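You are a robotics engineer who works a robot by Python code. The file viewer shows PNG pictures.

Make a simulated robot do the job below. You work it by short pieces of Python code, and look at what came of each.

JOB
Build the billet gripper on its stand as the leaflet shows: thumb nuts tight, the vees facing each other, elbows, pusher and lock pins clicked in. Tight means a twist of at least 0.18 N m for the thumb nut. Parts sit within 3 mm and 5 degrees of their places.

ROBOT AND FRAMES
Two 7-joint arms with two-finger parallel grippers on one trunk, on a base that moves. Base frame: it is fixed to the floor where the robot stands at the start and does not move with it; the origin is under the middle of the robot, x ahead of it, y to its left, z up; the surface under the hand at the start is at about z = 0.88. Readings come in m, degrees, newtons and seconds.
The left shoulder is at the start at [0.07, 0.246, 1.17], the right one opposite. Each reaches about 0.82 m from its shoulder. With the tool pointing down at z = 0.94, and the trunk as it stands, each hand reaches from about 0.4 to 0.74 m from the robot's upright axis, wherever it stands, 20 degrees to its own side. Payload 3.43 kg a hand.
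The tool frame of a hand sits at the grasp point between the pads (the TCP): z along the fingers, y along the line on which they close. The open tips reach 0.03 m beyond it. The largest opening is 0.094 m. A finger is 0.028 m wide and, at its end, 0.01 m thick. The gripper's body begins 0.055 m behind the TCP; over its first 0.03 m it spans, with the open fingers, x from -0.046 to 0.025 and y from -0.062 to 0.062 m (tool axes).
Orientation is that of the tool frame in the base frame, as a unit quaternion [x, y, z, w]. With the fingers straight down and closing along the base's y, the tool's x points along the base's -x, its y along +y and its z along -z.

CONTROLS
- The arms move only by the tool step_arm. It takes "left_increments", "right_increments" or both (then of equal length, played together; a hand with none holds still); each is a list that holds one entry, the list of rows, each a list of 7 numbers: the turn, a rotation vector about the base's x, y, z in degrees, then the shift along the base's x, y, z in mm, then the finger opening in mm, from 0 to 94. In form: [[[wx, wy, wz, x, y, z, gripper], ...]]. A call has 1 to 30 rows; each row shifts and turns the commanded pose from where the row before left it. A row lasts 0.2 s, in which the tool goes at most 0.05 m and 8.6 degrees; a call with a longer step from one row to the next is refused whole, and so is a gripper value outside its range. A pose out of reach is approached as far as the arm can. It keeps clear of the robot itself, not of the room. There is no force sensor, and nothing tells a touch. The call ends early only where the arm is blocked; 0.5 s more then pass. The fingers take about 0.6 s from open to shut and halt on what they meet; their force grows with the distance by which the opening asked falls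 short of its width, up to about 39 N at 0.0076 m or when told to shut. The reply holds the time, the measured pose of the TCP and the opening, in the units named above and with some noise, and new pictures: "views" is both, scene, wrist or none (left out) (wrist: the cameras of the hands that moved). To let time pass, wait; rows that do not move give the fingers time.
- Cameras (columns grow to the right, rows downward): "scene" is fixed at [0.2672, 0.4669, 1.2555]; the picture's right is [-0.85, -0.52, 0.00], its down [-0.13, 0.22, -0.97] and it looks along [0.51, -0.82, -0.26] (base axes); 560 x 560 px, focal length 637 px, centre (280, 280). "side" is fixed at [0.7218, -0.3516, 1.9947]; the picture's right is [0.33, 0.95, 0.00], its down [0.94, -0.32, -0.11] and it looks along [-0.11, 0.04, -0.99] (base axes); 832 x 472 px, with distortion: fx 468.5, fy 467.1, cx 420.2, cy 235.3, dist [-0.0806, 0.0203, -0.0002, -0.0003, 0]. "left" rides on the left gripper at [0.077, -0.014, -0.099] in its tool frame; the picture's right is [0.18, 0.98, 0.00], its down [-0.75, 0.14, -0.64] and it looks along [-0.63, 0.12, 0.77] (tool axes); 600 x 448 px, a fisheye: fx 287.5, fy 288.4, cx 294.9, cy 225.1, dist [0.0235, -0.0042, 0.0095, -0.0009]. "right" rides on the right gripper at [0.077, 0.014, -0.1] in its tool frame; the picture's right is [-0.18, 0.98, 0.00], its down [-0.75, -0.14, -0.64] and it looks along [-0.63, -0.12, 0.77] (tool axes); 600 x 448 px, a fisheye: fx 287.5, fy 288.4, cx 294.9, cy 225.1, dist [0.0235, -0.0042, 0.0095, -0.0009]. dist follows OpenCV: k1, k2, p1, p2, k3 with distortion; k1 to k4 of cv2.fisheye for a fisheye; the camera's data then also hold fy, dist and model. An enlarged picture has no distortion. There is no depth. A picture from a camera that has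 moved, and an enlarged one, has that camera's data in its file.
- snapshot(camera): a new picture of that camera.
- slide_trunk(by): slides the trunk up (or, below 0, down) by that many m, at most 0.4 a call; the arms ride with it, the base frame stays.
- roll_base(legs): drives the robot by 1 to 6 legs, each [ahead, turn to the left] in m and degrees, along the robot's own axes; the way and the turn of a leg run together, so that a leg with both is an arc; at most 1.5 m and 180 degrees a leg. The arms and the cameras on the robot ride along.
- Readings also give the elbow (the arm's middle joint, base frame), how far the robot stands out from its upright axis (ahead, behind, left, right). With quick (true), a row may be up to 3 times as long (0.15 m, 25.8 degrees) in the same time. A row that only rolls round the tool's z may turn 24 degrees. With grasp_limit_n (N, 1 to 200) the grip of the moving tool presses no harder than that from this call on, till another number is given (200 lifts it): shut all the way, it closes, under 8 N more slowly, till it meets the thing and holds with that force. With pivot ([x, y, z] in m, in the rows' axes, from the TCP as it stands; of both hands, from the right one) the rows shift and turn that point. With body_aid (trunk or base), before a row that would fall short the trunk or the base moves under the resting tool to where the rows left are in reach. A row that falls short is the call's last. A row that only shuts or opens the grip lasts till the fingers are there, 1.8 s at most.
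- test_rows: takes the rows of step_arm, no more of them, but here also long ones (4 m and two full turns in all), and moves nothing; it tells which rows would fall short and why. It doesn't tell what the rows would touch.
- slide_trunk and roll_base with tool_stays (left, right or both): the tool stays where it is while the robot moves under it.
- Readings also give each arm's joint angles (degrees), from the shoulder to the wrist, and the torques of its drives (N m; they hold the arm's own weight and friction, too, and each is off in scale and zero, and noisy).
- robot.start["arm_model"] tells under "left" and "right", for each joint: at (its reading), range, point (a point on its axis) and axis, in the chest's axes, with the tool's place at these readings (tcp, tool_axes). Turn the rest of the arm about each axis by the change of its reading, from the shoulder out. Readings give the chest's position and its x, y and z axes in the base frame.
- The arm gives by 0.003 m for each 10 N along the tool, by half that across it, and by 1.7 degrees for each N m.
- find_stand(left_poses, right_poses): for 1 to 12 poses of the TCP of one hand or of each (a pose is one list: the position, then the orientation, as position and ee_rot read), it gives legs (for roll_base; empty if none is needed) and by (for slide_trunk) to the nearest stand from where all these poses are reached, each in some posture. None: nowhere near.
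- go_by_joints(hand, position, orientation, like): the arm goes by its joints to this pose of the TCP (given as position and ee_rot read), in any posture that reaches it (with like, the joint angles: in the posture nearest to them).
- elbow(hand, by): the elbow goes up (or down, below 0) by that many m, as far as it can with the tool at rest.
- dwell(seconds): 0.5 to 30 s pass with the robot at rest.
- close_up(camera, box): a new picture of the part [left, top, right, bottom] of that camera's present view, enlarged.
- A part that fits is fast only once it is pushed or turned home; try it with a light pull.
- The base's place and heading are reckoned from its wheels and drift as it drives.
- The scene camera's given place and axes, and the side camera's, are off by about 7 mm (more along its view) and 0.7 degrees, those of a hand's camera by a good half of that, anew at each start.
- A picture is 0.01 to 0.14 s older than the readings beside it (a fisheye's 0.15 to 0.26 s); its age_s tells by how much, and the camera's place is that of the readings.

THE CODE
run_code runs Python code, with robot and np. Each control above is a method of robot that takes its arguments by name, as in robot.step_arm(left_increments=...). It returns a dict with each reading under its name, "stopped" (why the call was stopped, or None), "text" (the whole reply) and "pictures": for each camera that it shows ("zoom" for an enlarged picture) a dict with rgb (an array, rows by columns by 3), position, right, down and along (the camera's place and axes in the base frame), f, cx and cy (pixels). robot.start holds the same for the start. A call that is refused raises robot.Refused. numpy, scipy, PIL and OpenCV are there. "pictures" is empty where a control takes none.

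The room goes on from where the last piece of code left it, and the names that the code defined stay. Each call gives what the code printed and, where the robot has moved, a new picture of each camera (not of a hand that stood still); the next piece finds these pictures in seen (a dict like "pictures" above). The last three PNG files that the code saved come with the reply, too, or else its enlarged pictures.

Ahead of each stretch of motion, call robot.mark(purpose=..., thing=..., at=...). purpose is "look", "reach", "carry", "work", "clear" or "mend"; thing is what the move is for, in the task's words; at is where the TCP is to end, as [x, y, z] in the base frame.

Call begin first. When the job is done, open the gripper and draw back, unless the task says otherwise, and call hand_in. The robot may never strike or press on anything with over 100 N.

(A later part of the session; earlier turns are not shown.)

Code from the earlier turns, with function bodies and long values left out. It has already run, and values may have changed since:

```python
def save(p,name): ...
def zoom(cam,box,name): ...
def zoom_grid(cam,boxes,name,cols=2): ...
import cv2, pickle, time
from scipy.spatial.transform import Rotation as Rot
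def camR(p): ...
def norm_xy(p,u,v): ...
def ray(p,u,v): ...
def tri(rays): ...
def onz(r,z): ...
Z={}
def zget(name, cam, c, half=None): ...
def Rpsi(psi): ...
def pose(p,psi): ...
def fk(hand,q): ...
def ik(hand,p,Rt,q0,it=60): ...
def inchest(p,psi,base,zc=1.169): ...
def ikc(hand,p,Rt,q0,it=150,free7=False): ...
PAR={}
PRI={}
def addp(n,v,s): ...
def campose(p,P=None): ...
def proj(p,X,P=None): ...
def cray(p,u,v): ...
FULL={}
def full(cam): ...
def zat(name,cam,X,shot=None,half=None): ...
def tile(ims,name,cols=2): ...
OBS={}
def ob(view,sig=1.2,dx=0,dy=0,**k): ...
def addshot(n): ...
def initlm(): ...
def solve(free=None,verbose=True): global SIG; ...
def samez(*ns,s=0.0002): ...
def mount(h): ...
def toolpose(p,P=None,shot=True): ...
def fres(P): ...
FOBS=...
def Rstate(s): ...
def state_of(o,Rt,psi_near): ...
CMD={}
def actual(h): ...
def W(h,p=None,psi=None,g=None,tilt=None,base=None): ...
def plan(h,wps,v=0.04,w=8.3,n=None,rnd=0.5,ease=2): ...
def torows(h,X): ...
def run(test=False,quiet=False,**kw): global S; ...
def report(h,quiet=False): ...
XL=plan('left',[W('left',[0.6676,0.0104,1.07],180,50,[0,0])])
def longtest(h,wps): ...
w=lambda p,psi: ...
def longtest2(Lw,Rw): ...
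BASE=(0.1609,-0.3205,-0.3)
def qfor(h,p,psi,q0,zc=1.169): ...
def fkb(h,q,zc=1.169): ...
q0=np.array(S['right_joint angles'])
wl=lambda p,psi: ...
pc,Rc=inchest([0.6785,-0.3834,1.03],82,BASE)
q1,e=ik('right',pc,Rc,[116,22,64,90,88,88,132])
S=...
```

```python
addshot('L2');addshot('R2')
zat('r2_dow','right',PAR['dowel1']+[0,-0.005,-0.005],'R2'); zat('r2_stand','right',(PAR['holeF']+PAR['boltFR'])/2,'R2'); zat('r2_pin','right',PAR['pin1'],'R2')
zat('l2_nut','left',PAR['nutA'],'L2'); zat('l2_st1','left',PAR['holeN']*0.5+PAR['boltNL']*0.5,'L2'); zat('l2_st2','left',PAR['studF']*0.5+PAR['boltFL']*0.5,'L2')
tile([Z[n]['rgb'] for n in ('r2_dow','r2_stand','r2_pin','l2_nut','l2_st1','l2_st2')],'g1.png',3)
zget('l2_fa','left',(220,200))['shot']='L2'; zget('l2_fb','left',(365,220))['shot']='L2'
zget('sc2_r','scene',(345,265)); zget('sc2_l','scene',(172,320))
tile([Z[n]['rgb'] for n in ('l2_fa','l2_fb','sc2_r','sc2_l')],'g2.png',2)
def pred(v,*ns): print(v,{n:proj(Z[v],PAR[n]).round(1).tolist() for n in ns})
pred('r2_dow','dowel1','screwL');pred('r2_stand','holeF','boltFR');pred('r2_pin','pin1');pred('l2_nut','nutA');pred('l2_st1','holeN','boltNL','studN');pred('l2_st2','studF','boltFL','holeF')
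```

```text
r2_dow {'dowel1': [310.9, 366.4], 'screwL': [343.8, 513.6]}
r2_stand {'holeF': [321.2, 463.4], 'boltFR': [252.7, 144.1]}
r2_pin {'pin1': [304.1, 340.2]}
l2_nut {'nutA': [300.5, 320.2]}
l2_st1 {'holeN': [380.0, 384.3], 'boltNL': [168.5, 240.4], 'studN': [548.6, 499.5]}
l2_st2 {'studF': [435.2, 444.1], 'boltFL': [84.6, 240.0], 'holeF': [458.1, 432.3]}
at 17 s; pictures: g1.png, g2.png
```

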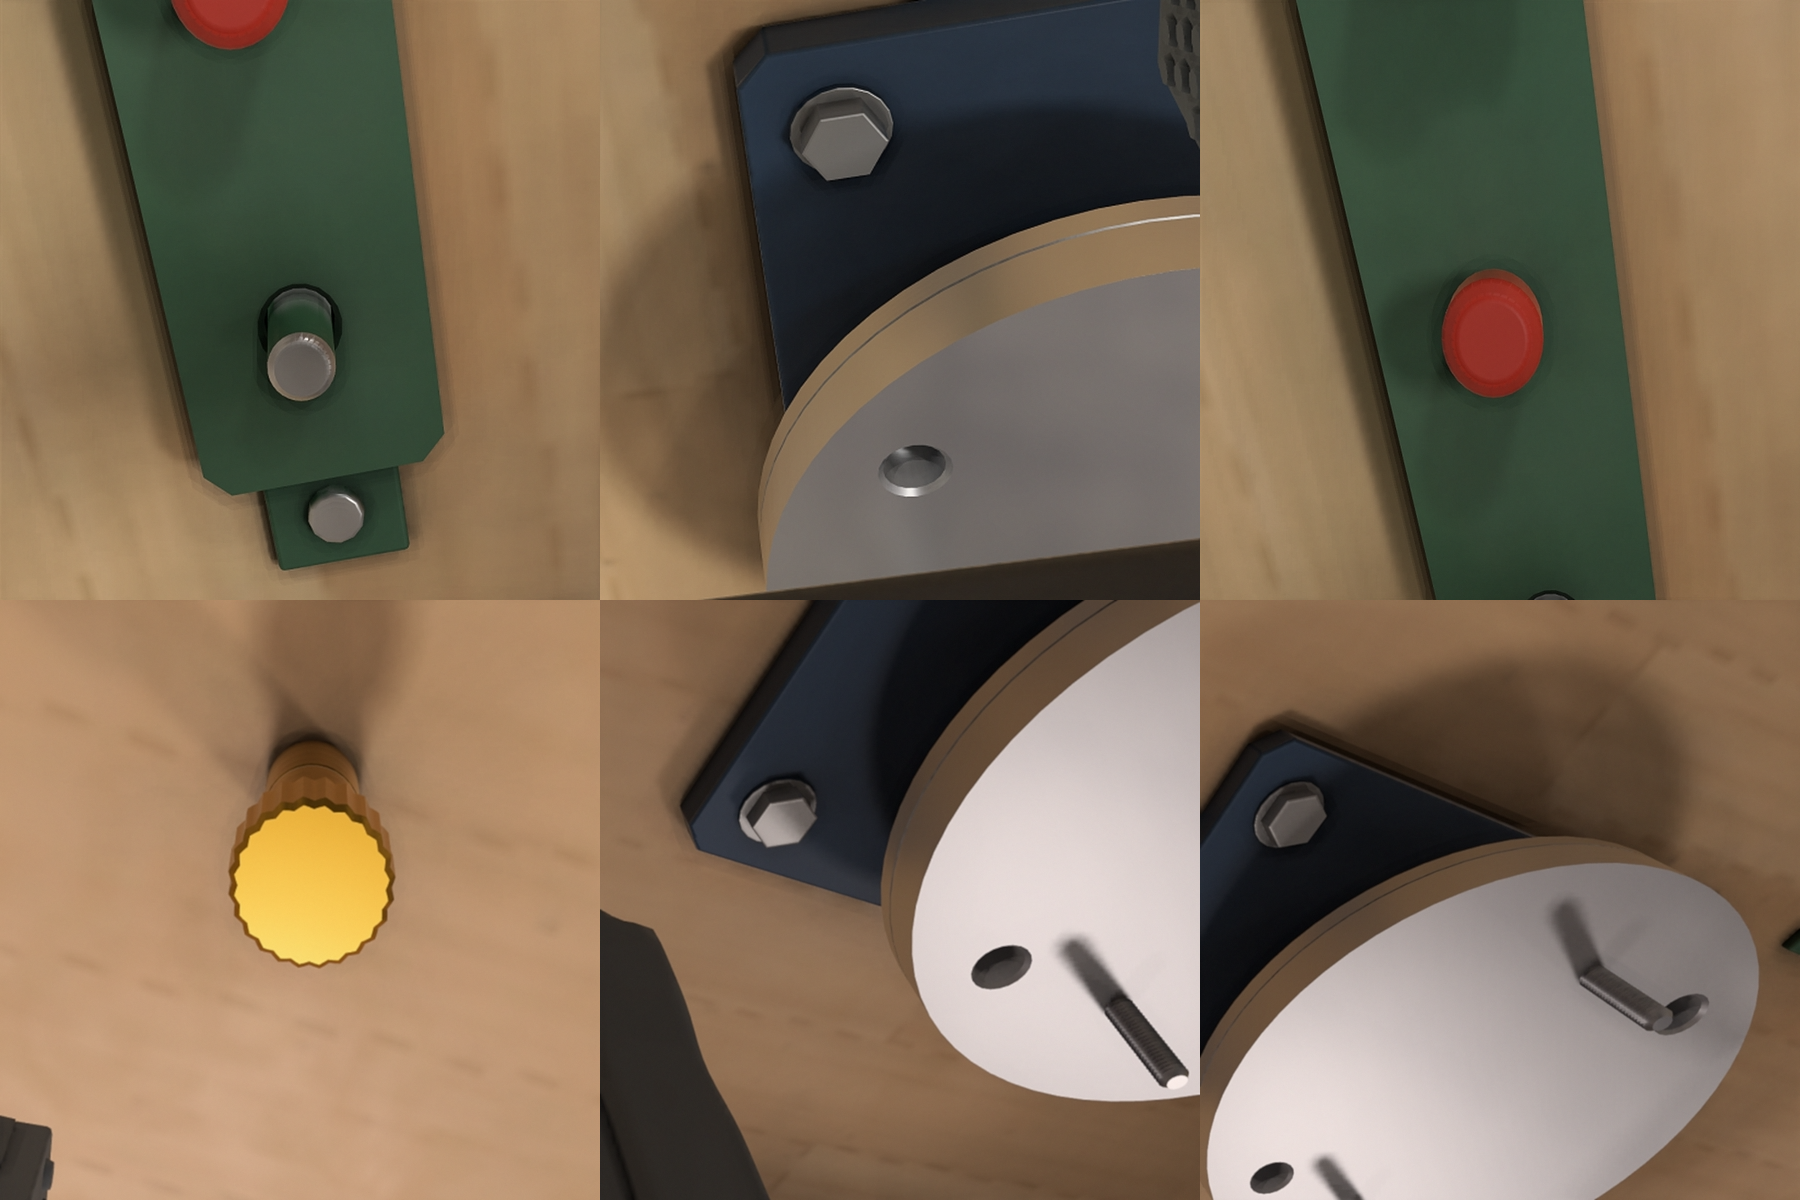

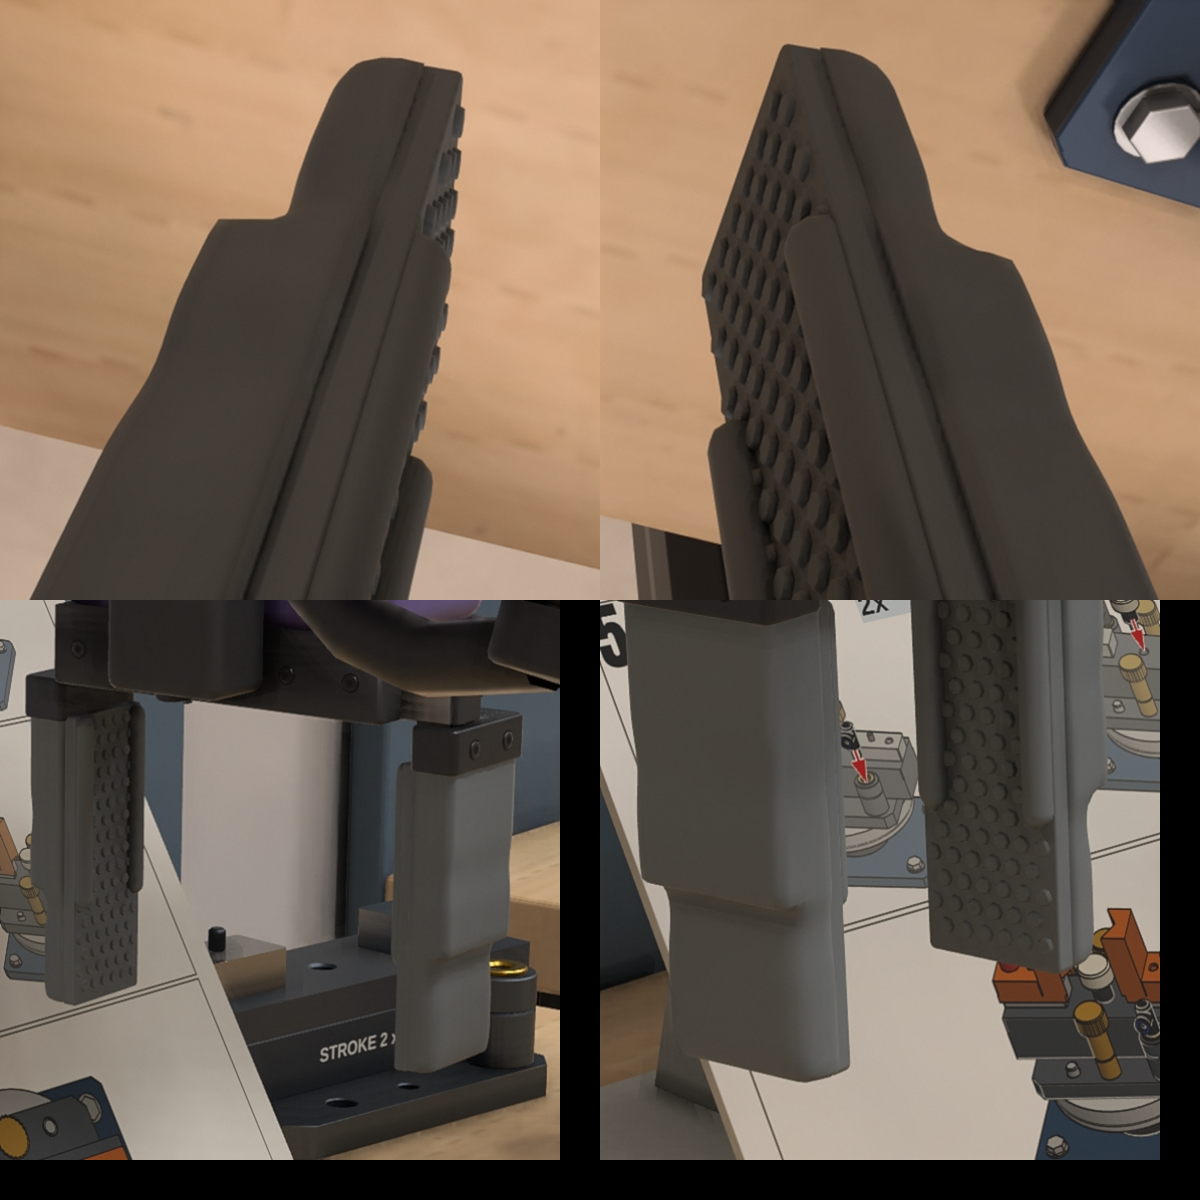

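```python
ob('r2_dow',dowel1=(301,368),screwL=(336,517)); ob('r2_stand',boltFR=(245,147),holeF=(314,470.5)); ob('r2_pin',pin1=(295,342))
ob('l2_nut',nutA=(312,284)); ob('l2_st1',boltNL=(186,222),holeN=(402,367),studN=(578,482)); ob('l2_st2',boltFL=(98,220),studF=(463,422),holeF=(484,413))
FOBS+=[('sc2_r','r2_dow','f_tip',-1,-1,0.0942,77,404,1.5),('sc2_r','r2_dow','f_tip',1,-1,0.0942,136,384,1.5),('sc2_r','r2_dow','f_tip',-1,1,0.0942,396,467,1.5),
('sc2_l','l2_nut','f_tip',1,1,0.0501,331,346,2),('sc2_l','l2_nut','f_tip',-1,1,0.0501,458,369,2),('sc2_l','l2_nut','f_b1',-1,1,0.0501,447,343,1.5),('sc2_l','l2_nut','f_b2',-1,1,0.0501,446,297,1.5),
('l2_fa','l2_fa','f_tip',1,-1,0.0501,460,73,3),('l2_fa','l2_fa','f_b1',1,-1,0.0501,460,123,3),('l2_fb','l2_fb','f_tip',1,1,0.0501,184,46,3),('l2_fb','l2_fb','f_tip',-1,1,0.0501,103,287,3),('l2_fb','l2_fb','f_b1',1,1,0.0501,186,108,2),('l2_fb','l2_fb','f_b2',1,1,0.0501,202,163,2)]
for n in ('L1','L2','R1','R2'): PRI[n]=(np.zeros(6),np.array([.001]*3+[.002]*3))
solve()
print(fres(PAR).round(1).tolist())
for n in ('f_tip','f_b1','f_b2','holeN','holeF','dowel1','dowel2','studN','studF','bctr','nutA'): print(n,PAR[n],(SIG[n]*1000).round(1))
for v in ('l1_fa','r1_fa','l2_nut','r2_dow'):
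    a=toolpose(Z[v]);b=toolpose(Z[v],shot=False); print(v,a[0],((a[0]-b[0])*1000).round(1),np.degrees(Rot.from_matrix(a[1]@b[1].T).as_rotvec()).round(2))
```

```text
big l1_stand studN [-2.2 -2. ]
  big r1_rackR pin2 [2.5 1.5]
  big sc_standT pin1 [0.6 3.3]
  big sd_jawB jBb2 [ 2.5 -1.6]
rms px 1.09
cam_scene [ 4.4  3.1 14.9] [ 0.64 -0.1  -0.01] +- [1.7 1.  1.9]
cam_side [-5.7  0.   4. ] [-0.35 -0.05  0.1 ] +- [2.6 3.4 1.9]
cam_left [ 0.4 -4.2  0.3] [ 0.01  0.26 -0.48] +- [0.3 0.4 0.5]
cam_right [-4.4 -0.3  1.5] [-0.09  0.01 -0.02] +- [0.4 0.5 0.5]
L1 [-0.4 -0.6 -0. ] [-0.01  0.06  0.15] +- [0.7 0.7 0.6]
R1 [0.8 2.6 0.9] [-0.13 -0.02  0.15] +- [1.  1.3 0.9]
L2 [-0.7  1.2  2.1] [-0.06 -0.06  0.25] +- [0.9 0.8 0.8]
R2 [-0.4  0.3 -0.4] [0.04 0.02 0.04] +- [0.7 0.7 0.6]
[[2.0, -0.4], [0.7, 0.1], [-0.1, 2.6], [-2.8, 1.4], [1.5, 2.0], [-0.3, -0.6], [-2.7, -1.3], [-3.9, -1.6], [1.6, -1.7], [0.6, -0.5], [-0.7, 1.6], [-0.7, 2.3], [1.1, 0.9], [0.6, 0.4], [-0.4, -1.6], [-1.0, -1.2], [0.9, -0.1], [-0.2, -0.6], [0.3, -0.5], [0.1, -0.6], [-0.4, -0.3], [-0.6, 0.5], [2.7, -0.3], [0.2, 0.7], [1.1, -1.4], [2.1, 1.0], [-0.1, 0.5], [-0.9, -0.9], [2.4, 0.2], [-1.2, 1.5], [2.1, 1.1], [0.7, -0.5], [0.8, -2.4], [0.6, -2.6]]
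f_tip [0.0138 0.0009 0.0297] [0.1 0.2 0.3]
f_b1 [0.0107 0.001  0.0255] [0.2 0.2 0.4]
f_b2 [0.0104 0.0013 0.0173] [0.2 0.2 0.4]
holeN [ 0.597  -0.1785  0.9394] [0.7 0.7 0.8]
holeF [ 0.6678 -0.2526  0.9395] [0.7 0.7 0.8]
dowel1 [ 0.6802 -0.3838  0.9141] [0.7 0.6 0.8]
dowel2 [ 0.6528 -0.5817  0.9141] [0.8 0.8 0.8]
studN [ 0.5916 -0.2097  0.9634] [0.7 0.7 0.8]
studF [ 0.6729 -0.2208  0.9633] [0.7 0.7 0.8]
bctr [ 0.818  -0.714   0.9258] [1.1 1.  0.9]
nutA [0.6705 0.0097 0.9321] [0.9 0.9 0.8]
l1_fa [ 0.5188 -0.3605  1.1674] [-0.4 -0.3 -0.4] [ 0.14  0.01 -0.07]
r1_fa [ 0.5192 -0.7883  1.2537] [2.9 0.3 1.1] [ 0.06 -0.14 -0.13]
l2_nut [0.6651 0.0093 1.069 ] [-2.5  0.4 -0.8] [-0.12  0.04 -0.23]
r2_dow [ 0.6789 -0.3839  1.0298] [ 0.3 -0.2  0.4] [-0.03  0.05 -0.02]
at 17 s; pictures: none, as the robot has not moved
```

```python
def zline(v,xy,u,w):
    o,d=cray(Z[v],u,w); t=((np.array(xy[:2])-o[:2])@d[:2])/(d[:2]@d[:2]); X=o+t*d
    return round(X[2],4), round(float(np.cross(np.r_[d[:2],0]/np.linalg.norm(d[:2]),np.r_[X[:2]-xy[:2],0])[2])*1000,1)
def mmpx(v,X):
    o,R=campose(Z[v]); return ((np.array(X)-o)@R[:,2])/Z[v]['f']*1000
print('rack top',zline('sc_body',PAR['dowel2'],512,482),zline('sc_standT',PAR['pin1'],524,135))
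print('table',zline('sc_nutA',PAR['nutA'],293,437),'nut knob bottom',zline('sc_nutA',PAR['nutA'],285,226),'groove',zline('sc_nutA',PAR['nutA'],290,355))
k=mmpx('sc_nutA',PAR['nutA']); print('nut dia',156*k,101*k)
print('dowel dia',68*mmpx('r2_dow',PAR['dowel1']),'rack hole',84*mmpx('r2_dow',PAR['dowel1']-[0,0,.016]),'flange hole outer',72*mmpx('r2_stand',PAR['holeF']),'inner',56*mmpx('r2_stand',PAR['holeF']))
print('pin head',101*mmpx('r2_pin',PAR['pin1']),'stud',26*mmpx('sc_standT',PAR['studN']))
print('rack hole centre',onz(cray(Z['r2_dow'],300,324),0.898),PAR['dowel1'])
print('flange thickness',84*mmpx('sc_standT',PAR['holeN'])/0.93)
cS=(PAR['holeN']+PAR['holeF']+PAR['studN']+PAR['studF'])/4
vS=PAR['studF']-PAR['studN']; print(cS,np.linalg.norm(vS),np.degrees(np.arctan2(vS[1],vS[0])))
vH=PAR['holeF']-PAR['holeN']; print(np.linalg.norm(vH),np.degrees(np.arctan2(vH[1],vH[0])))
for a,b in (('bshF','bshN'),('bdhF','bdhN'),('portF','portN'),('chL','chR'),('cpL','cpR')):
    v=PAR[a]-PAR[b]; print(a,np.linalg.norm(v).round(4),np.degrees(np.arctan2(v[1],v[0])).round(2),(PAR[a]+PAR[b])/2)
zget('r2_scdow','scene',proj(FULL['scene'],PAR['dowel1']))
```

```text
rack top (np.float64(0.8966), -0.2) (np.float64(0.8966), -0.0)
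table (np.float64(0.8784), 0.1) nut knob bottom (np.float64(0.9186), -0.1) groove (np.float64(0.8942), 0.0)
nut dia 26.32541382315942 17.0440179239686
dowel dia 9.921440513214831 rack hole 12.95961041589339 flange hole outer 11.984517777921312 inner 9.321291605049908
pin head 14.864236602158394 stud 5.2891800562059474
rack hole centre [ 0.6799 -0.3847  0.898 ] [ 0.6802 -0.3838  0.9141]
flange thickness 17.971075821332835
[ 0.6323 -0.2154  0.9514] 0.08203643757341623 -7.766310089809764
0.1025167004108267 -46.3236026524049
bshF 0.0823 -17.7 [ 0.8182 -0.714   0.8919]
bdhF 0.1028 -56.21 [ 0.8181 -0.714   0.8919]
portF 0.124 33.28 [ 0.8179 -0.7139  0.9254]
chL 0.1401 72.5 [ 0.8181 -0.714   0.9401]
cpL 0.104 72.65 [ 0.8178 -0.7142  0.9466]
Traceback (most recent call last):
  File "code24", line 19, in <module>
    zget('r2_scdow','scene',proj(FULL['scene'],PAR['dowel1']))
                                 ~~~~^^^^^^^^^
KeyError: 'scene'
at 17 s; pictures: none, as the robot has not moved
```

```python
full('scene');full('side')
a=toolpose(Z['r2_dow'])[0]
tgt=CMD['right'][:3]+(np.r_[PAR['dowel1'][:2],0.9315]-a)
print(tgt)
robot.mark(purpose='reach',thing='first dowel pin',at=list(map(float,tgt)))
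run(right=plan('right',[W('right',np.r_[tgt[:2],0.96],g=30),W('right',tgt,g=28)],v=0.03))
addshot('R3')
zat('r3_dow','right',PAR['dowel1'],'R3'); zat('sc3','scene',PAR['dowel1'])
tile([Z['r3_dow']['rgb'],Z['sc3']['rgb']],'g1.png')
o,R=toolpose(Z['r3_dow']); print(proj(Z['r3_dow'],PAR['dowel1']), proj(Z['r3_dow'],o+R@[0,0,o[2]-PAR['dowel1'][2]]))
```

```text
[ 0.6797 -0.3833  0.9317]
right t 18.9 act [ 0.679  -0.383   0.9313] [81.98  0.03  0.15] act-cmd mm [-0.7  0.3 -0.5] [-0.02  0.03  0.15] read-act [-0.4 -0.4  0.3] gap 0.0277 
   q [107.4, 19.6, 60.3, 89.0, 85.5, 80.1, 136.1] tau [24.97, 0.14, 5.4, -1.99, 0.02, -0.06, 0.06] trunk [-0.75, 0.09]
[298.0306 309.4345] [314.7712 313.4533]
at 19 s; pictures: scene, right, side, g1.png
```

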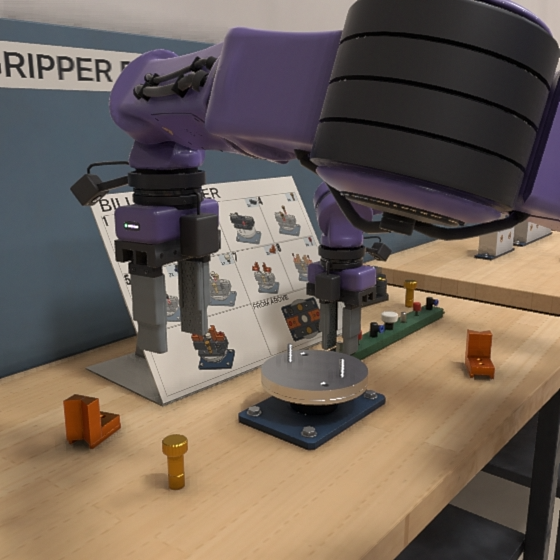

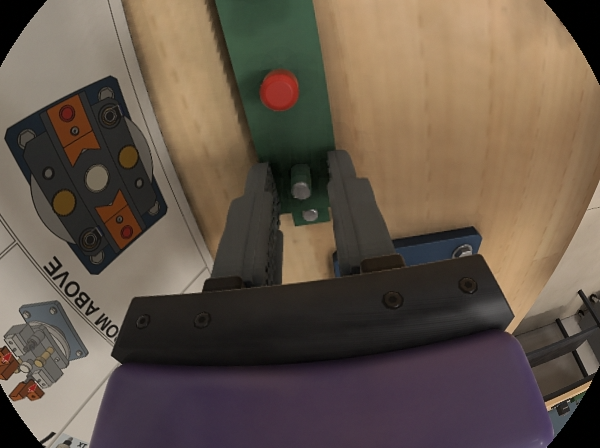

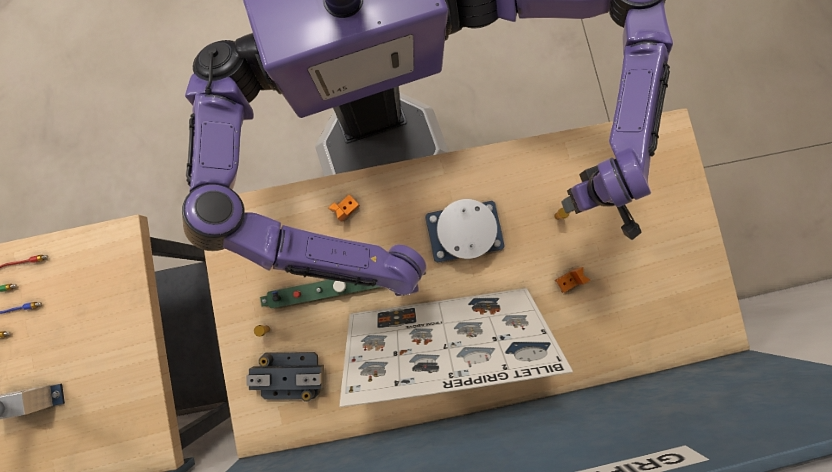

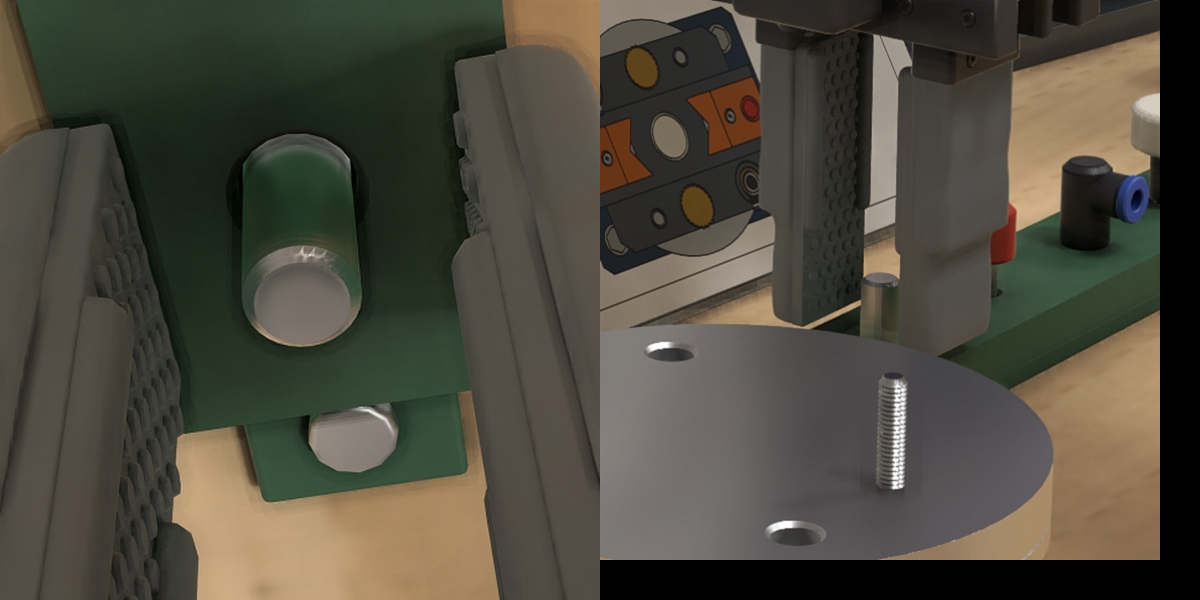

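```python
ob('r3_dow',dowel1=(302,303),screwL=(353,442))
def grip(h,g,dp=None,**kw):
    X=[]
    if dp is not None:
        s=W(h,CMD[h][:3]+dp,g=max(g,CMD[h][6]-8)); X.append(s); X.append(W(h,g=g,base=s))
    else: X.append(W(h,g=g))
    return run(**{h:np.array(X)},**kw)
grip('right',0,np.array([0.001,-0.0002,0]))
addshot('R4'); zat('r4_dow','right',PAR['dowel1'],'R4')
hov=np.r_[PAR['holeF'][:2],1.0]
robot.mark(purpose='carry',thing='first dowel pin',at=[float(hov[0]),float(hov[1]),0.974])
p0=CMD['right'][:3]
run(right=plan('right',[W('right',p0+[0,0,0.03]),W('right',[p0[0],p0[1]+0.005,1.015]),W('right',hov+[0,-0.01,0.012]),W('right',hov)],v=0.025))
addshot('R5'); zat('r5','right',PAR['holeF']+[0,0,0.015],'R5'); zat('sc5','scene',PAR['holeF']+[0,0,0.015]); zat('l5','left',PAR['holeF']+[0,0,0.015],'L2')
tile([Z[n]['rgb'] for n in ('r4_dow','r5','sc5','l5')],'g1.png')
```

```text
right t 19.6 act [ 0.6802 -0.3831  0.9313] [82.08 -0.15  0.16] act-cmd mm [-0.6  0.5 -0.4] [ 0.08 -0.15  0.16] read-act [ 0.  -0.3  1.7] gap 0.0086 
   q [107.3, 19.5, 60.3, 88.6, 85.6, 80.2, 135.7] tau [24.77, -0.04, 5.48, -2.62, -0.03, -0.08, 0.02] trunk [-0.75, 0.09]
right t 22.3 act [ 0.6694 -0.251   1.0004] [81.91 -0.01  0.15] act-cmd mm [1.6 1.6 0.4] [-0.09 -0.01  0.15] read-act [ 0.1 -0.9  0.3] gap 0.0086 
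   q [109.9, -1.0, 67.4, 71.7, 90.0, 90.8, 135.8] tau [24.13, 1.73, 4.94, -3.06, -0.03, -0.11, 0.07] trunk [-0.75, 0.09]
at 22 s; pictures: scene, right, side, g1.png
```

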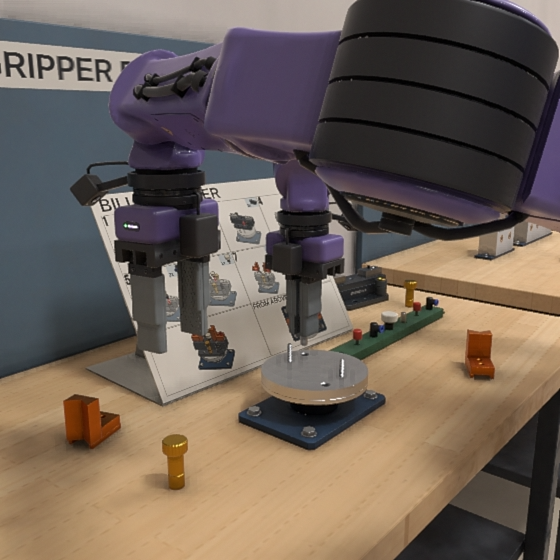

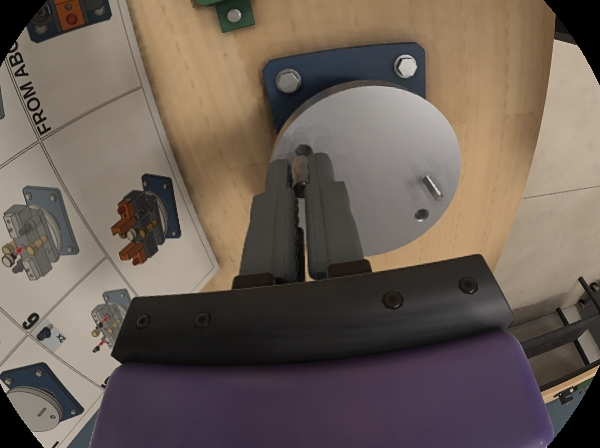

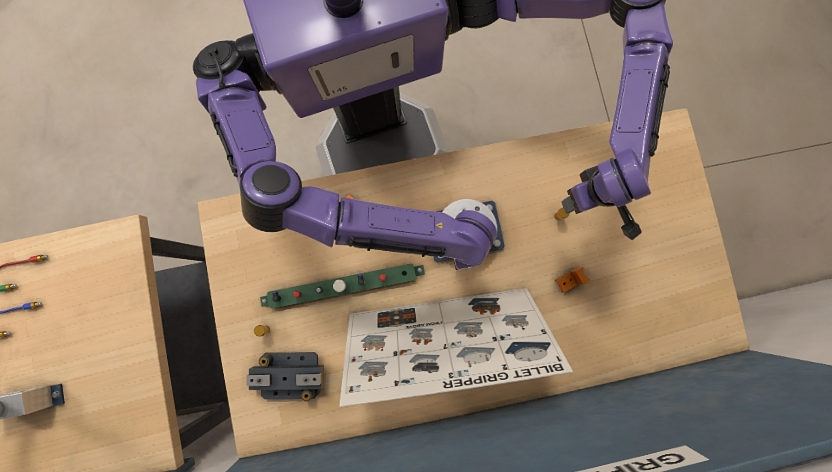

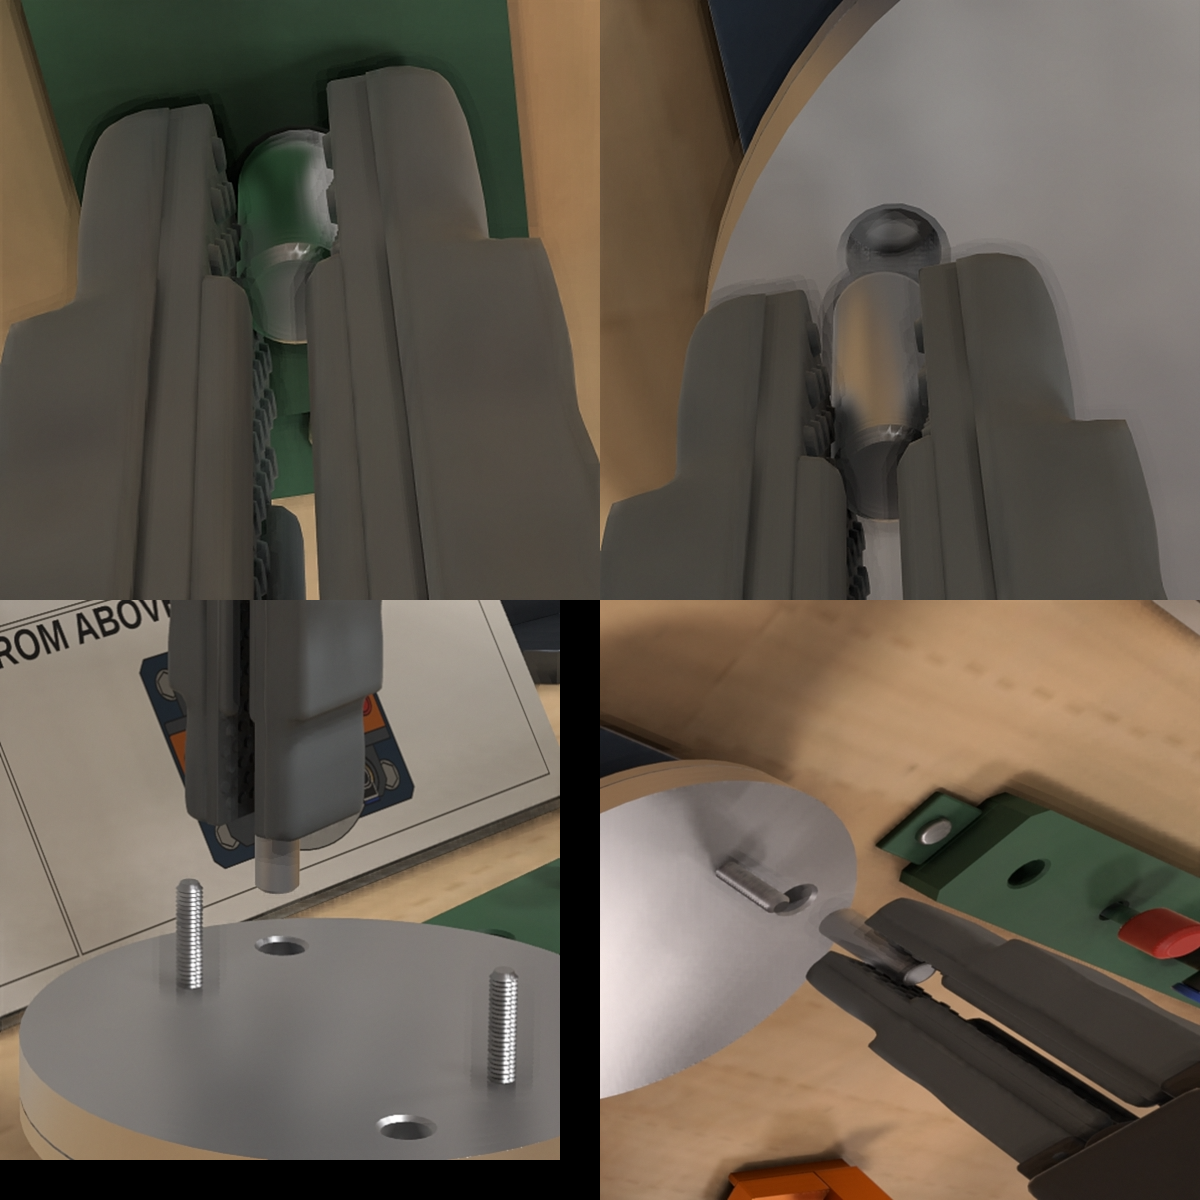

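```python
def circ(c,r,Rm=None,n=48):
    a=np.linspace(0,2*np.pi,n+1); X=np.stack([r*np.cos(a),r*np.sin(a),0*a],1)
    if Rm is not None: X=X@Rm.T
    return X+np.array(c)
def overlay(v,curves=(),pts=(),ctr=None,half=100,k=3,gain=1.0,col=(0,255,0)):
    p=Z[v] if isinstance(v,str) else v
    im=p['rgb']
    if ctr is None: l,t=0,0; crop=im
    else:
        c=proj(p,ctr) if len(ctr)==3 else ctr
        l=int(np.clip(round(c[0]-half),0,im.shape[1]-2*half)); t=int(np.clip(round(c[1]-half),0,im.shape[0]-2*half)); crop=im[t:t+2*half,l:l+2*half]
    out=cv2.resize(crop,None,fx=k,fy=k,interpolation=cv2.INTER_CUBIC)
    if gain!=1: out=(255*(out/255.)**(1/gain)).astype(np.uint8)
    out=np.ascontiguousarray(out)
    for C in curves:
        u=(proj(p,np.array(C))-[l,t])*k-0.5
        if len(u)>12:
            for q in u: cv2.circle(out,tuple(np.round(q*16).astype(int).tolist()),14,col,-1,cv2.LINE_AA,4)
        else: cv2.polylines(out,[np.round(u*16).astype(np.int32)],False,col,1,cv2.LINE_AA,4)
    for X in pts:
        u=np.round((proj(p,X)-[l,t])*k-0.5).astype(int); cv2.drawMarker(out,tuple(u.tolist()),(255,0,255),cv2.MARKER_CROSS,13,1)
    cv2.putText(out,f'{v if isinstance(v,str) else ""} o({l},{t}) x{k}',(4,14),cv2.FONT_HERSHEY_SIMPLEX,0.45,(255,255,0),1,cv2.LINE_AA)
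    return out
def zpts(shot,cam,names,pre=None):
    ims=[]
    for n in names:
        v=f'{shot}_{n}'; zat(v,cam,PAR[n],shot); ims.append(overlay(v,pts=[PAR[n]],ctr=PAR[n],half=75,k=2,gain=1.3))
    return ims
def obc(shot,k=2,half=75,**kw):
    # picks given inside each 300 px tile of zpts
    for n,(u,w) in kw.items():
        v=f'{shot}_{n}'; l,t=CROP[v]; OBS[(v,n)]=(l+u/k,t+w/k,1.2)
CROP={}
def zpts(shot,cam,names):
    ims=[]
    for n in names:
        v=f'{shot}_{n}'; p=zat(v,cam,PAR[n],shot); c=proj(p,PAR[n]); im=p['rgb']
        CROP[v]=(int(np.clip(round(c[0]-75),0,im.shape[1]-150)),int(np.clip(round(c[1]-75),0,im.shape[0]-150)))
        ims.append(overlay(v,pts=[PAR[n]],ctr=PAR[n],half=75,k=2,gain=1.3))
    return ims
tile(zpts('R5','right',['holeF','holeN','boltFR','boltNR','studN','screwL']),'g1.png',6)
```

```text
at 22 s; pictures: g1.png
```

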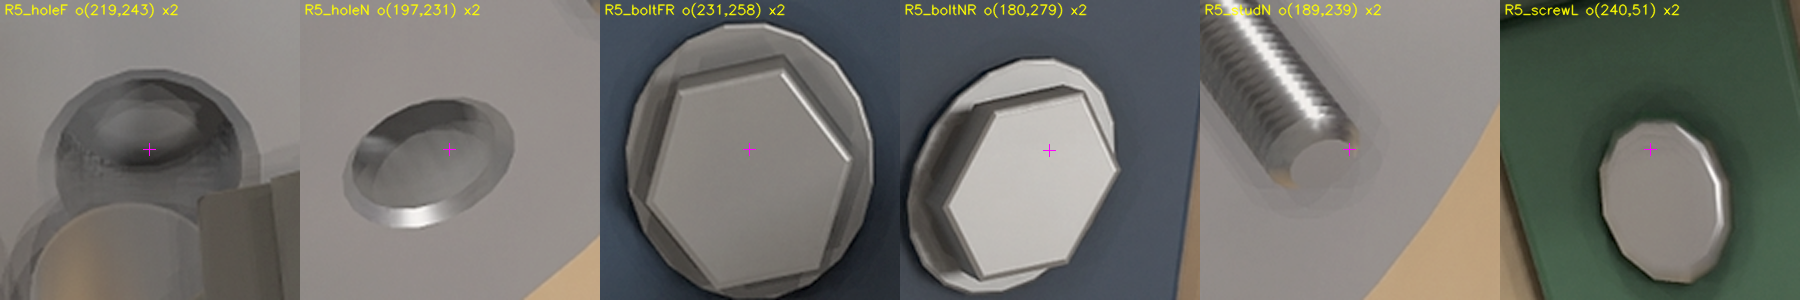

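```python
obc('R5',holeF=(151,172),holeN=(129,163),boltFR=(149.5,180),boltNR=(132,186.5),studN=(122,168),screwL=(160,203))
for n in ('R3','R4','R5'): PRI[n]=(np.zeros(6),np.array([.0012]*3+[.002]*3))
def addshot(n): addp(n,np.zeros(6),[.0012]*3+[.002]*3)
solve()
def tp(v):
    o,R=toolpose(Z[v]); b=toolpose(Z[v],shot=False)[0]; s=state_of(o,R,CMD[Z[v]['cam']][3]); print(v,'tool',s[:3],s[3:].round(2),'vs camera reading mm',((o-b)*1000).round(1)); return o,R
o3,R3=tp('r3_dow'); print('dowel in tool at R3',R3.T@(PAR['dowel1']-o3))
o,R=tp('r5')
# cylinder fit from silhouette points
def rayd(v,u,w,c,ax):
    o,d=cray(Z[v],u,w); n=np.cross(d,ax); n/=np.linalg.norm(n); return abs((c-o)@n)
def circd(v,u,w,c,ax,r):
    o,d=cray(Z[v],u,w); X=o+d*((c-o)@ax)/(d@ax); return np.linalg.norm(X-c)-r
def dowel_curves(top,ax,L=0.0305,r=0.005):
    Rm=Rot.align_vectors([ax],[[0,0,1]])[0].as_matrix()
    return [circ(top,r-0.001,Rm),circ(top-ax*0.001,r,Rm),circ(top-ax*(L-0.001),r,Rm),circ(top-ax*L,r-0.001,Rm)]
top=o+R@np.array([(R3.T@(PAR['dowel1']-o3))[0],0,0.0172]); ax=-R[:,2]
print('top',top,'hole',PAR['holeF'])
cur=dowel_curves(top,ax)+[circ(PAR['holeF'],0.0062)]
tile([overlay('r5',cur,ctr=(290,360),half=180,k=2),overlay('sc5',cur,ctr=(280,290),half=90,k=4),overlay('l5',cur,ctr=(260,330),half=90,k=4)],'g1.png',3)
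```

```text
big l1_rackL pin1 [0.2 2.7]
  big r1_rackR pin2 [2.5 1.4]
  big sc_standT pin1 [0.5 3.3]
  big sd_jawB jBb2 [ 2.5 -1.6]
rms px 1.08
cam_scene [ 4.   3.3 14.2] [ 0.63 -0.08 -0.02] +- [1.6 0.9 1.9]
cam_side [-5.3 -0.5  3.6] [-0.38 -0.06  0.11] +- [2.6 3.4 1.9]
cam_left [ 0.4 -4.2  0.1] [ 0.01  0.24 -0.47] +- [0.3 0.4 0.5]
cam_right [-4.3  0.   1.3] [ 0.01 -0.02 -0.05] +- [0.4 0.4 0.5]
L1 [-0.2 -0.8  0.1] [-0.01  0.07  0.15] +- [0.6 0.6 0.6]
R1 [0.8 2.7 0.9] [-0.17 -0.03  0.18] +- [0.9 1.3 0.9]
L2 [-1.1  0.9  2.2] [-0.06 -0.08  0.27] +- [0.9 0.7 0.7]
R2 [-0.3  0.2 -0. ] [0.02 0.01 0.01] +- [0.6 0.6 0.6]
R3 [-0.3  0.3  0.3] [ 0.01 -0.01 -0.  ] +- [0.6 0.6 1.2]
R4 [-0. -0.  0.] [-0.  0.  0.] +- [1.2 1.2 1.2]
R5 [ 0.1 -0.5 -2.5] [0.05 0.02 0.01] +- [0.6 0.6 0.7]
r3_dow tool [ 0.6795 -0.3827  0.9312] [81.98  0.01  0.15] vs camera reading mm [ 0.5  0.3 -0. ]
dowel in tool at R3 [ 0.0009 -0.0009  0.0176]
r5 tool [ 0.6687 -0.2529  1.0019] [81.92 -0.05  0.19] vs camera reading mm [-0.8 -1.9  1.5]
top [ 0.6685 -0.2538  0.9847] hole [ 0.6677 -0.2525  0.939 ]
at 22 s; pictures: none, as the robot has not moved
```

View /workdir/runs/start0/g1.png

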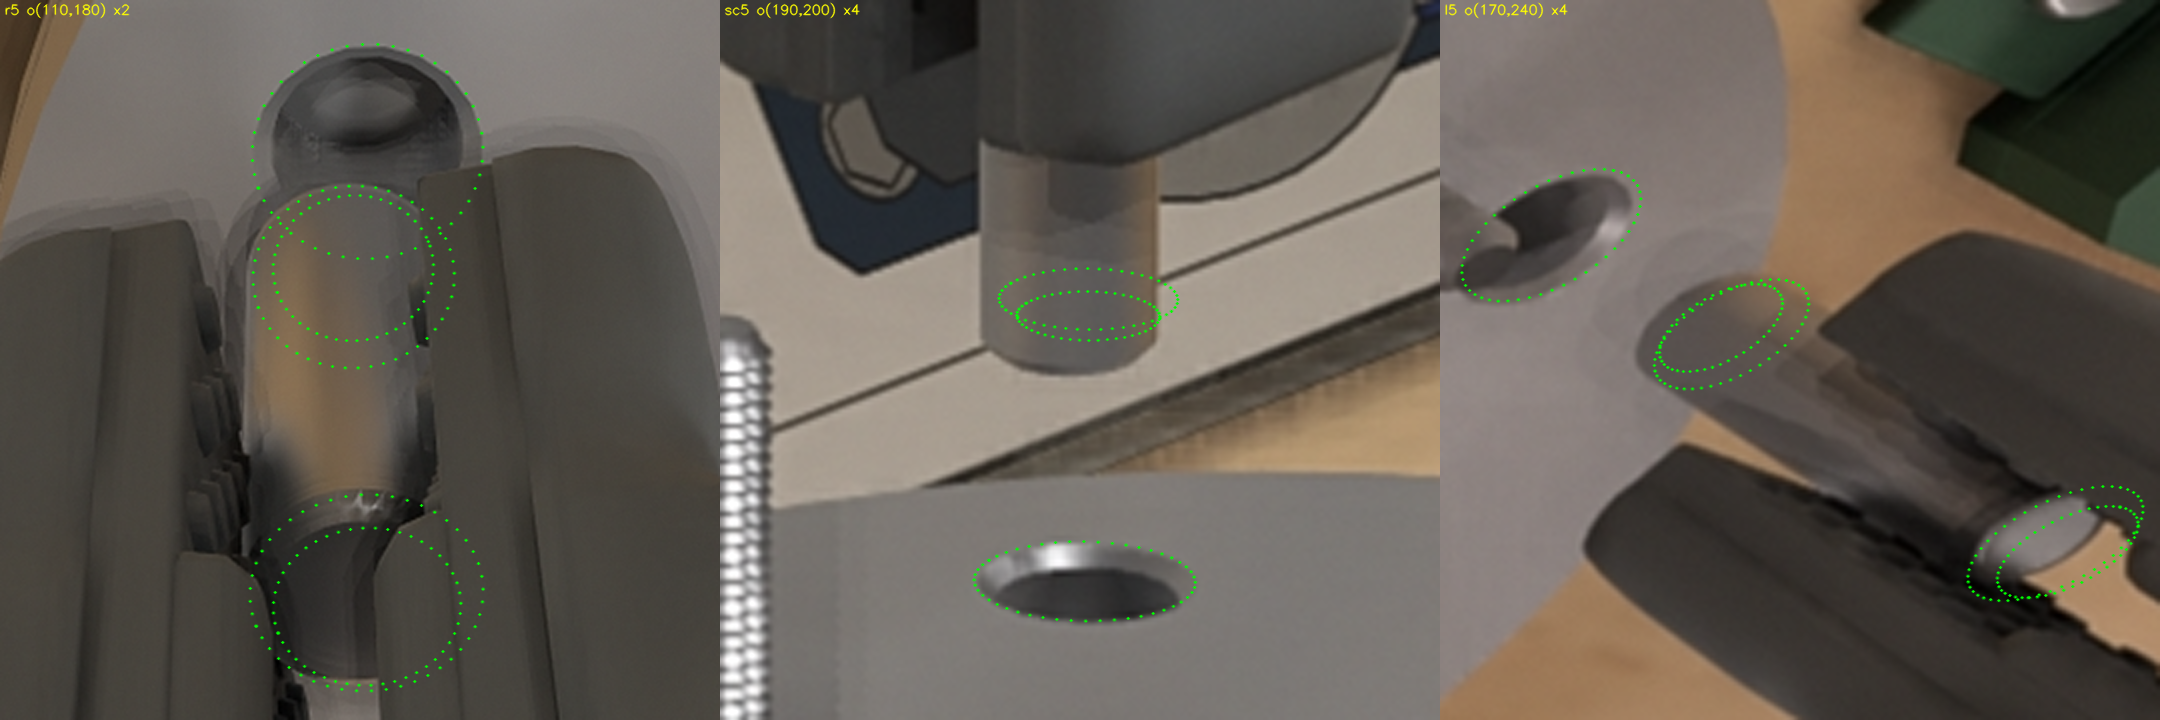

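```python
p0=CMD['right'][:3]+[-0.0015,0.0003,0]
run(right=plan('right',[W('right',p0+[0,0,-0.007]),W('right',p0+[0,0,-0.0285])],v=0.006))
addshot('R6'); zat('r6','right',PAR['holeF']+[0,0,0.01],'R6'); zat('sc6','scene',PAR['holeF']+[0,0,0.01]); zat('l6','left',PAR['holeF']+[0,0,0.01],'L2')
NI=[0]
def show(ims,cols=3):
    NI[0]+=1; tile(ims,f'v{NI[0]:03d}.png',cols)
show([Z[n]['rgb'] for n in ('r6','sc6','l6')])
```

```text
right t 24.1 act [ 0.6682 -0.2509  0.975 ] [82.02  0.11 -0.23] act-cmd mm [1.9 1.4 3.5] [ 0.02  0.11 -0.23] read-act [-0.3 -0.8  0.6] gap 0.0086 
   q [107.4, -0.9, 66.6, 72.6, 88.8, 87.7, 138.2] tau [19.88, 0.41, 3.69, -1.09, 0.52, 0.74, 0.02] trunk [-0.75, 0.09]
at 24 s; pictures: scene, right, side, v001.png
```

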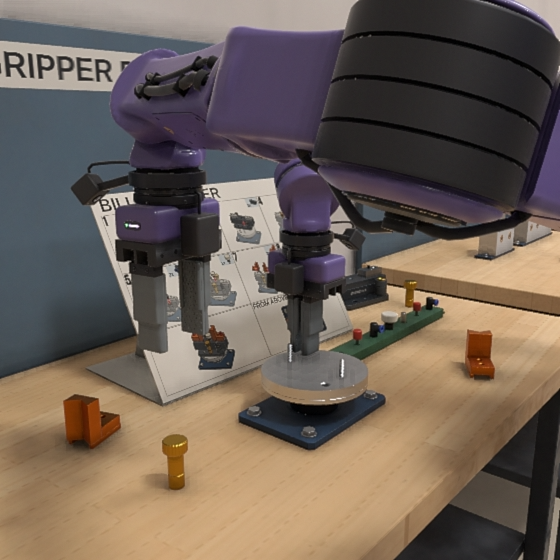

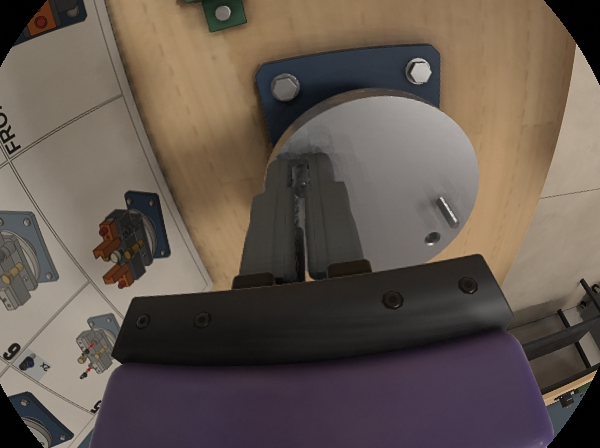

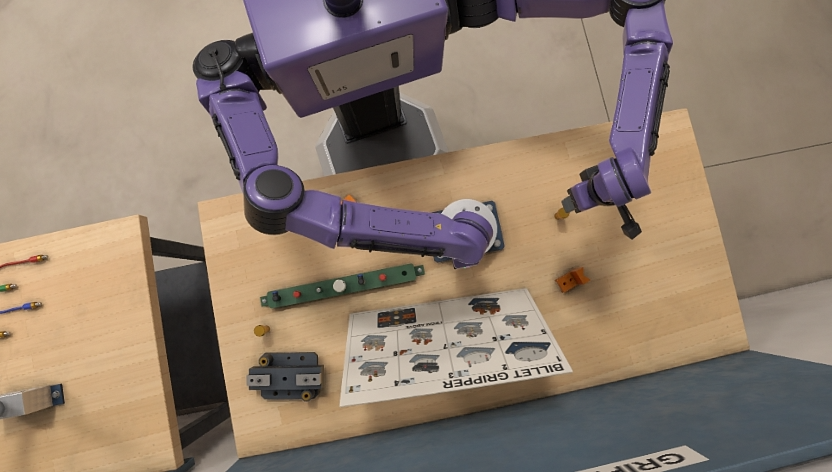

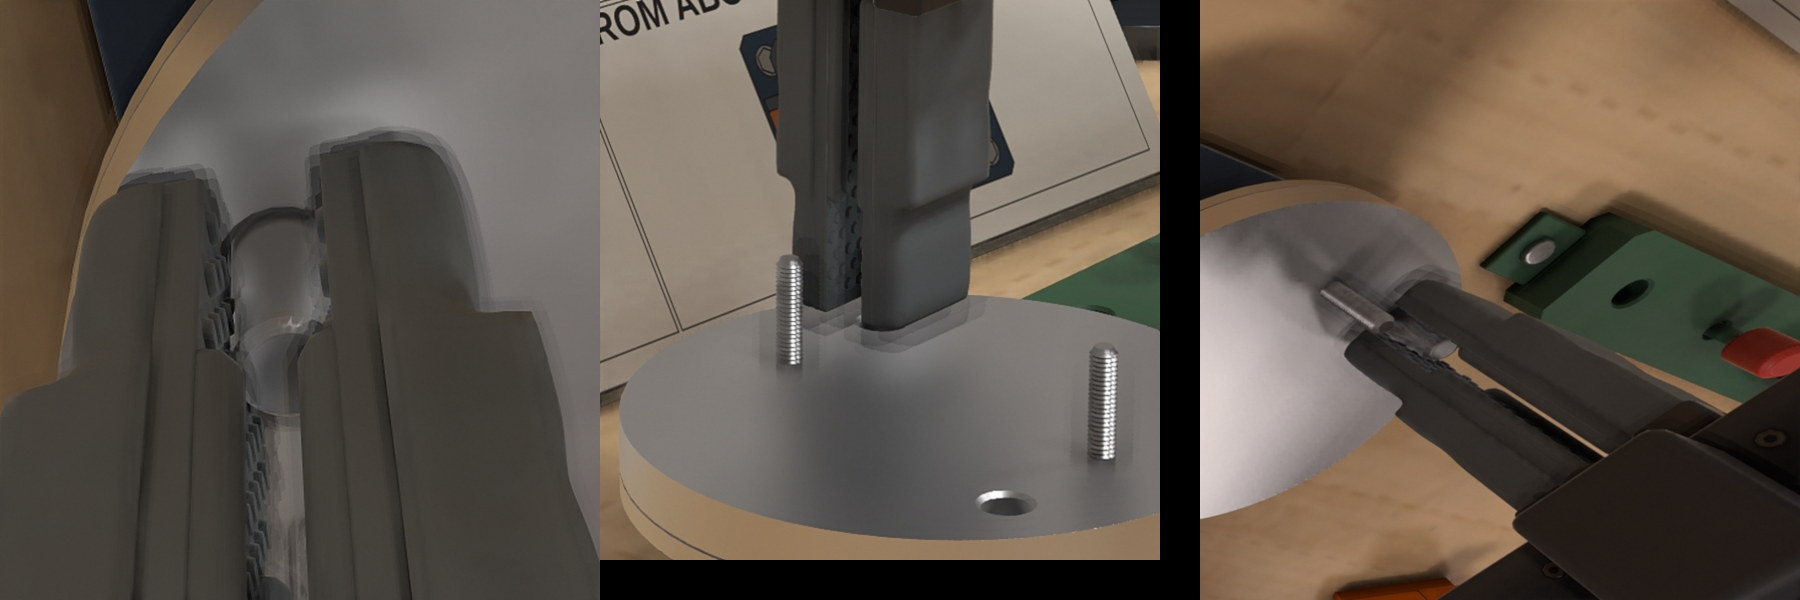

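```python
p0=CMD['right'][:3].copy()
robot.mark(purpose='clear',thing='first dowel pin',at=list(map(float,p0+[0,0,0.03])))
run(right=np.array([W('right',p0+[0.0005,0,0.002],g=16),W('right',p0+[0.0005,0,0.003],g=26)]),quiet=True)
tgt=np.r_[PAR['dowel2'][:2],0.9317]
robot.mark(purpose='reach',thing='second dowel pin',at=list(map(float,tgt)))
run(right=plan('right',[W('right',[p0[0],p0[1],1.012],g=28),W('right',[tgt[0],tgt[1]+0.01,0.995],g=28),W('right',[tgt[0],tgt[1],0.96],g=28),W('right',tgt,g=28)],v=0.04))
addshot('R7'); zat('r7','right',PAR['dowel2'],'R7'); zat('sc7','scene',PAR['dowel2']); zat('sc7b','scene',PAR['holeF']+[0,0,0.01])
o,R=toolpose(Z['r7']); axp=o+R@[0,-0.0004,o[2]-PAR['dowel2'][2]]
print(proj(Z['r7'],PAR['dowel2']),proj(Z['r7'],axp))
show([overlay('r7',pts=[axp],k=1),Z['sc7']['rgb'],Z['sc7b']['rgb']])
```

```text
right t 28.1 act [ 0.653  -0.5793  0.9306] [82.01  0.12  0.16] act-cmd mm [ 0.1  2.4 -1.1] [0.01 0.12 0.16] read-act [-1.  -1.5 -0.4] gap 0.0274 
   q [116.2, 52.0, 49.9, 105.7, 78.1, 80.6, 120.4] tau [20.31, -2.56, 5.56, -1.14, -0.03, -0.12, 0.05] trunk [-0.75, 0.09]
[295.0103 308.8946] [298.144  333.6996]
at 28 s; pictures: scene, right, side, v002.png
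```

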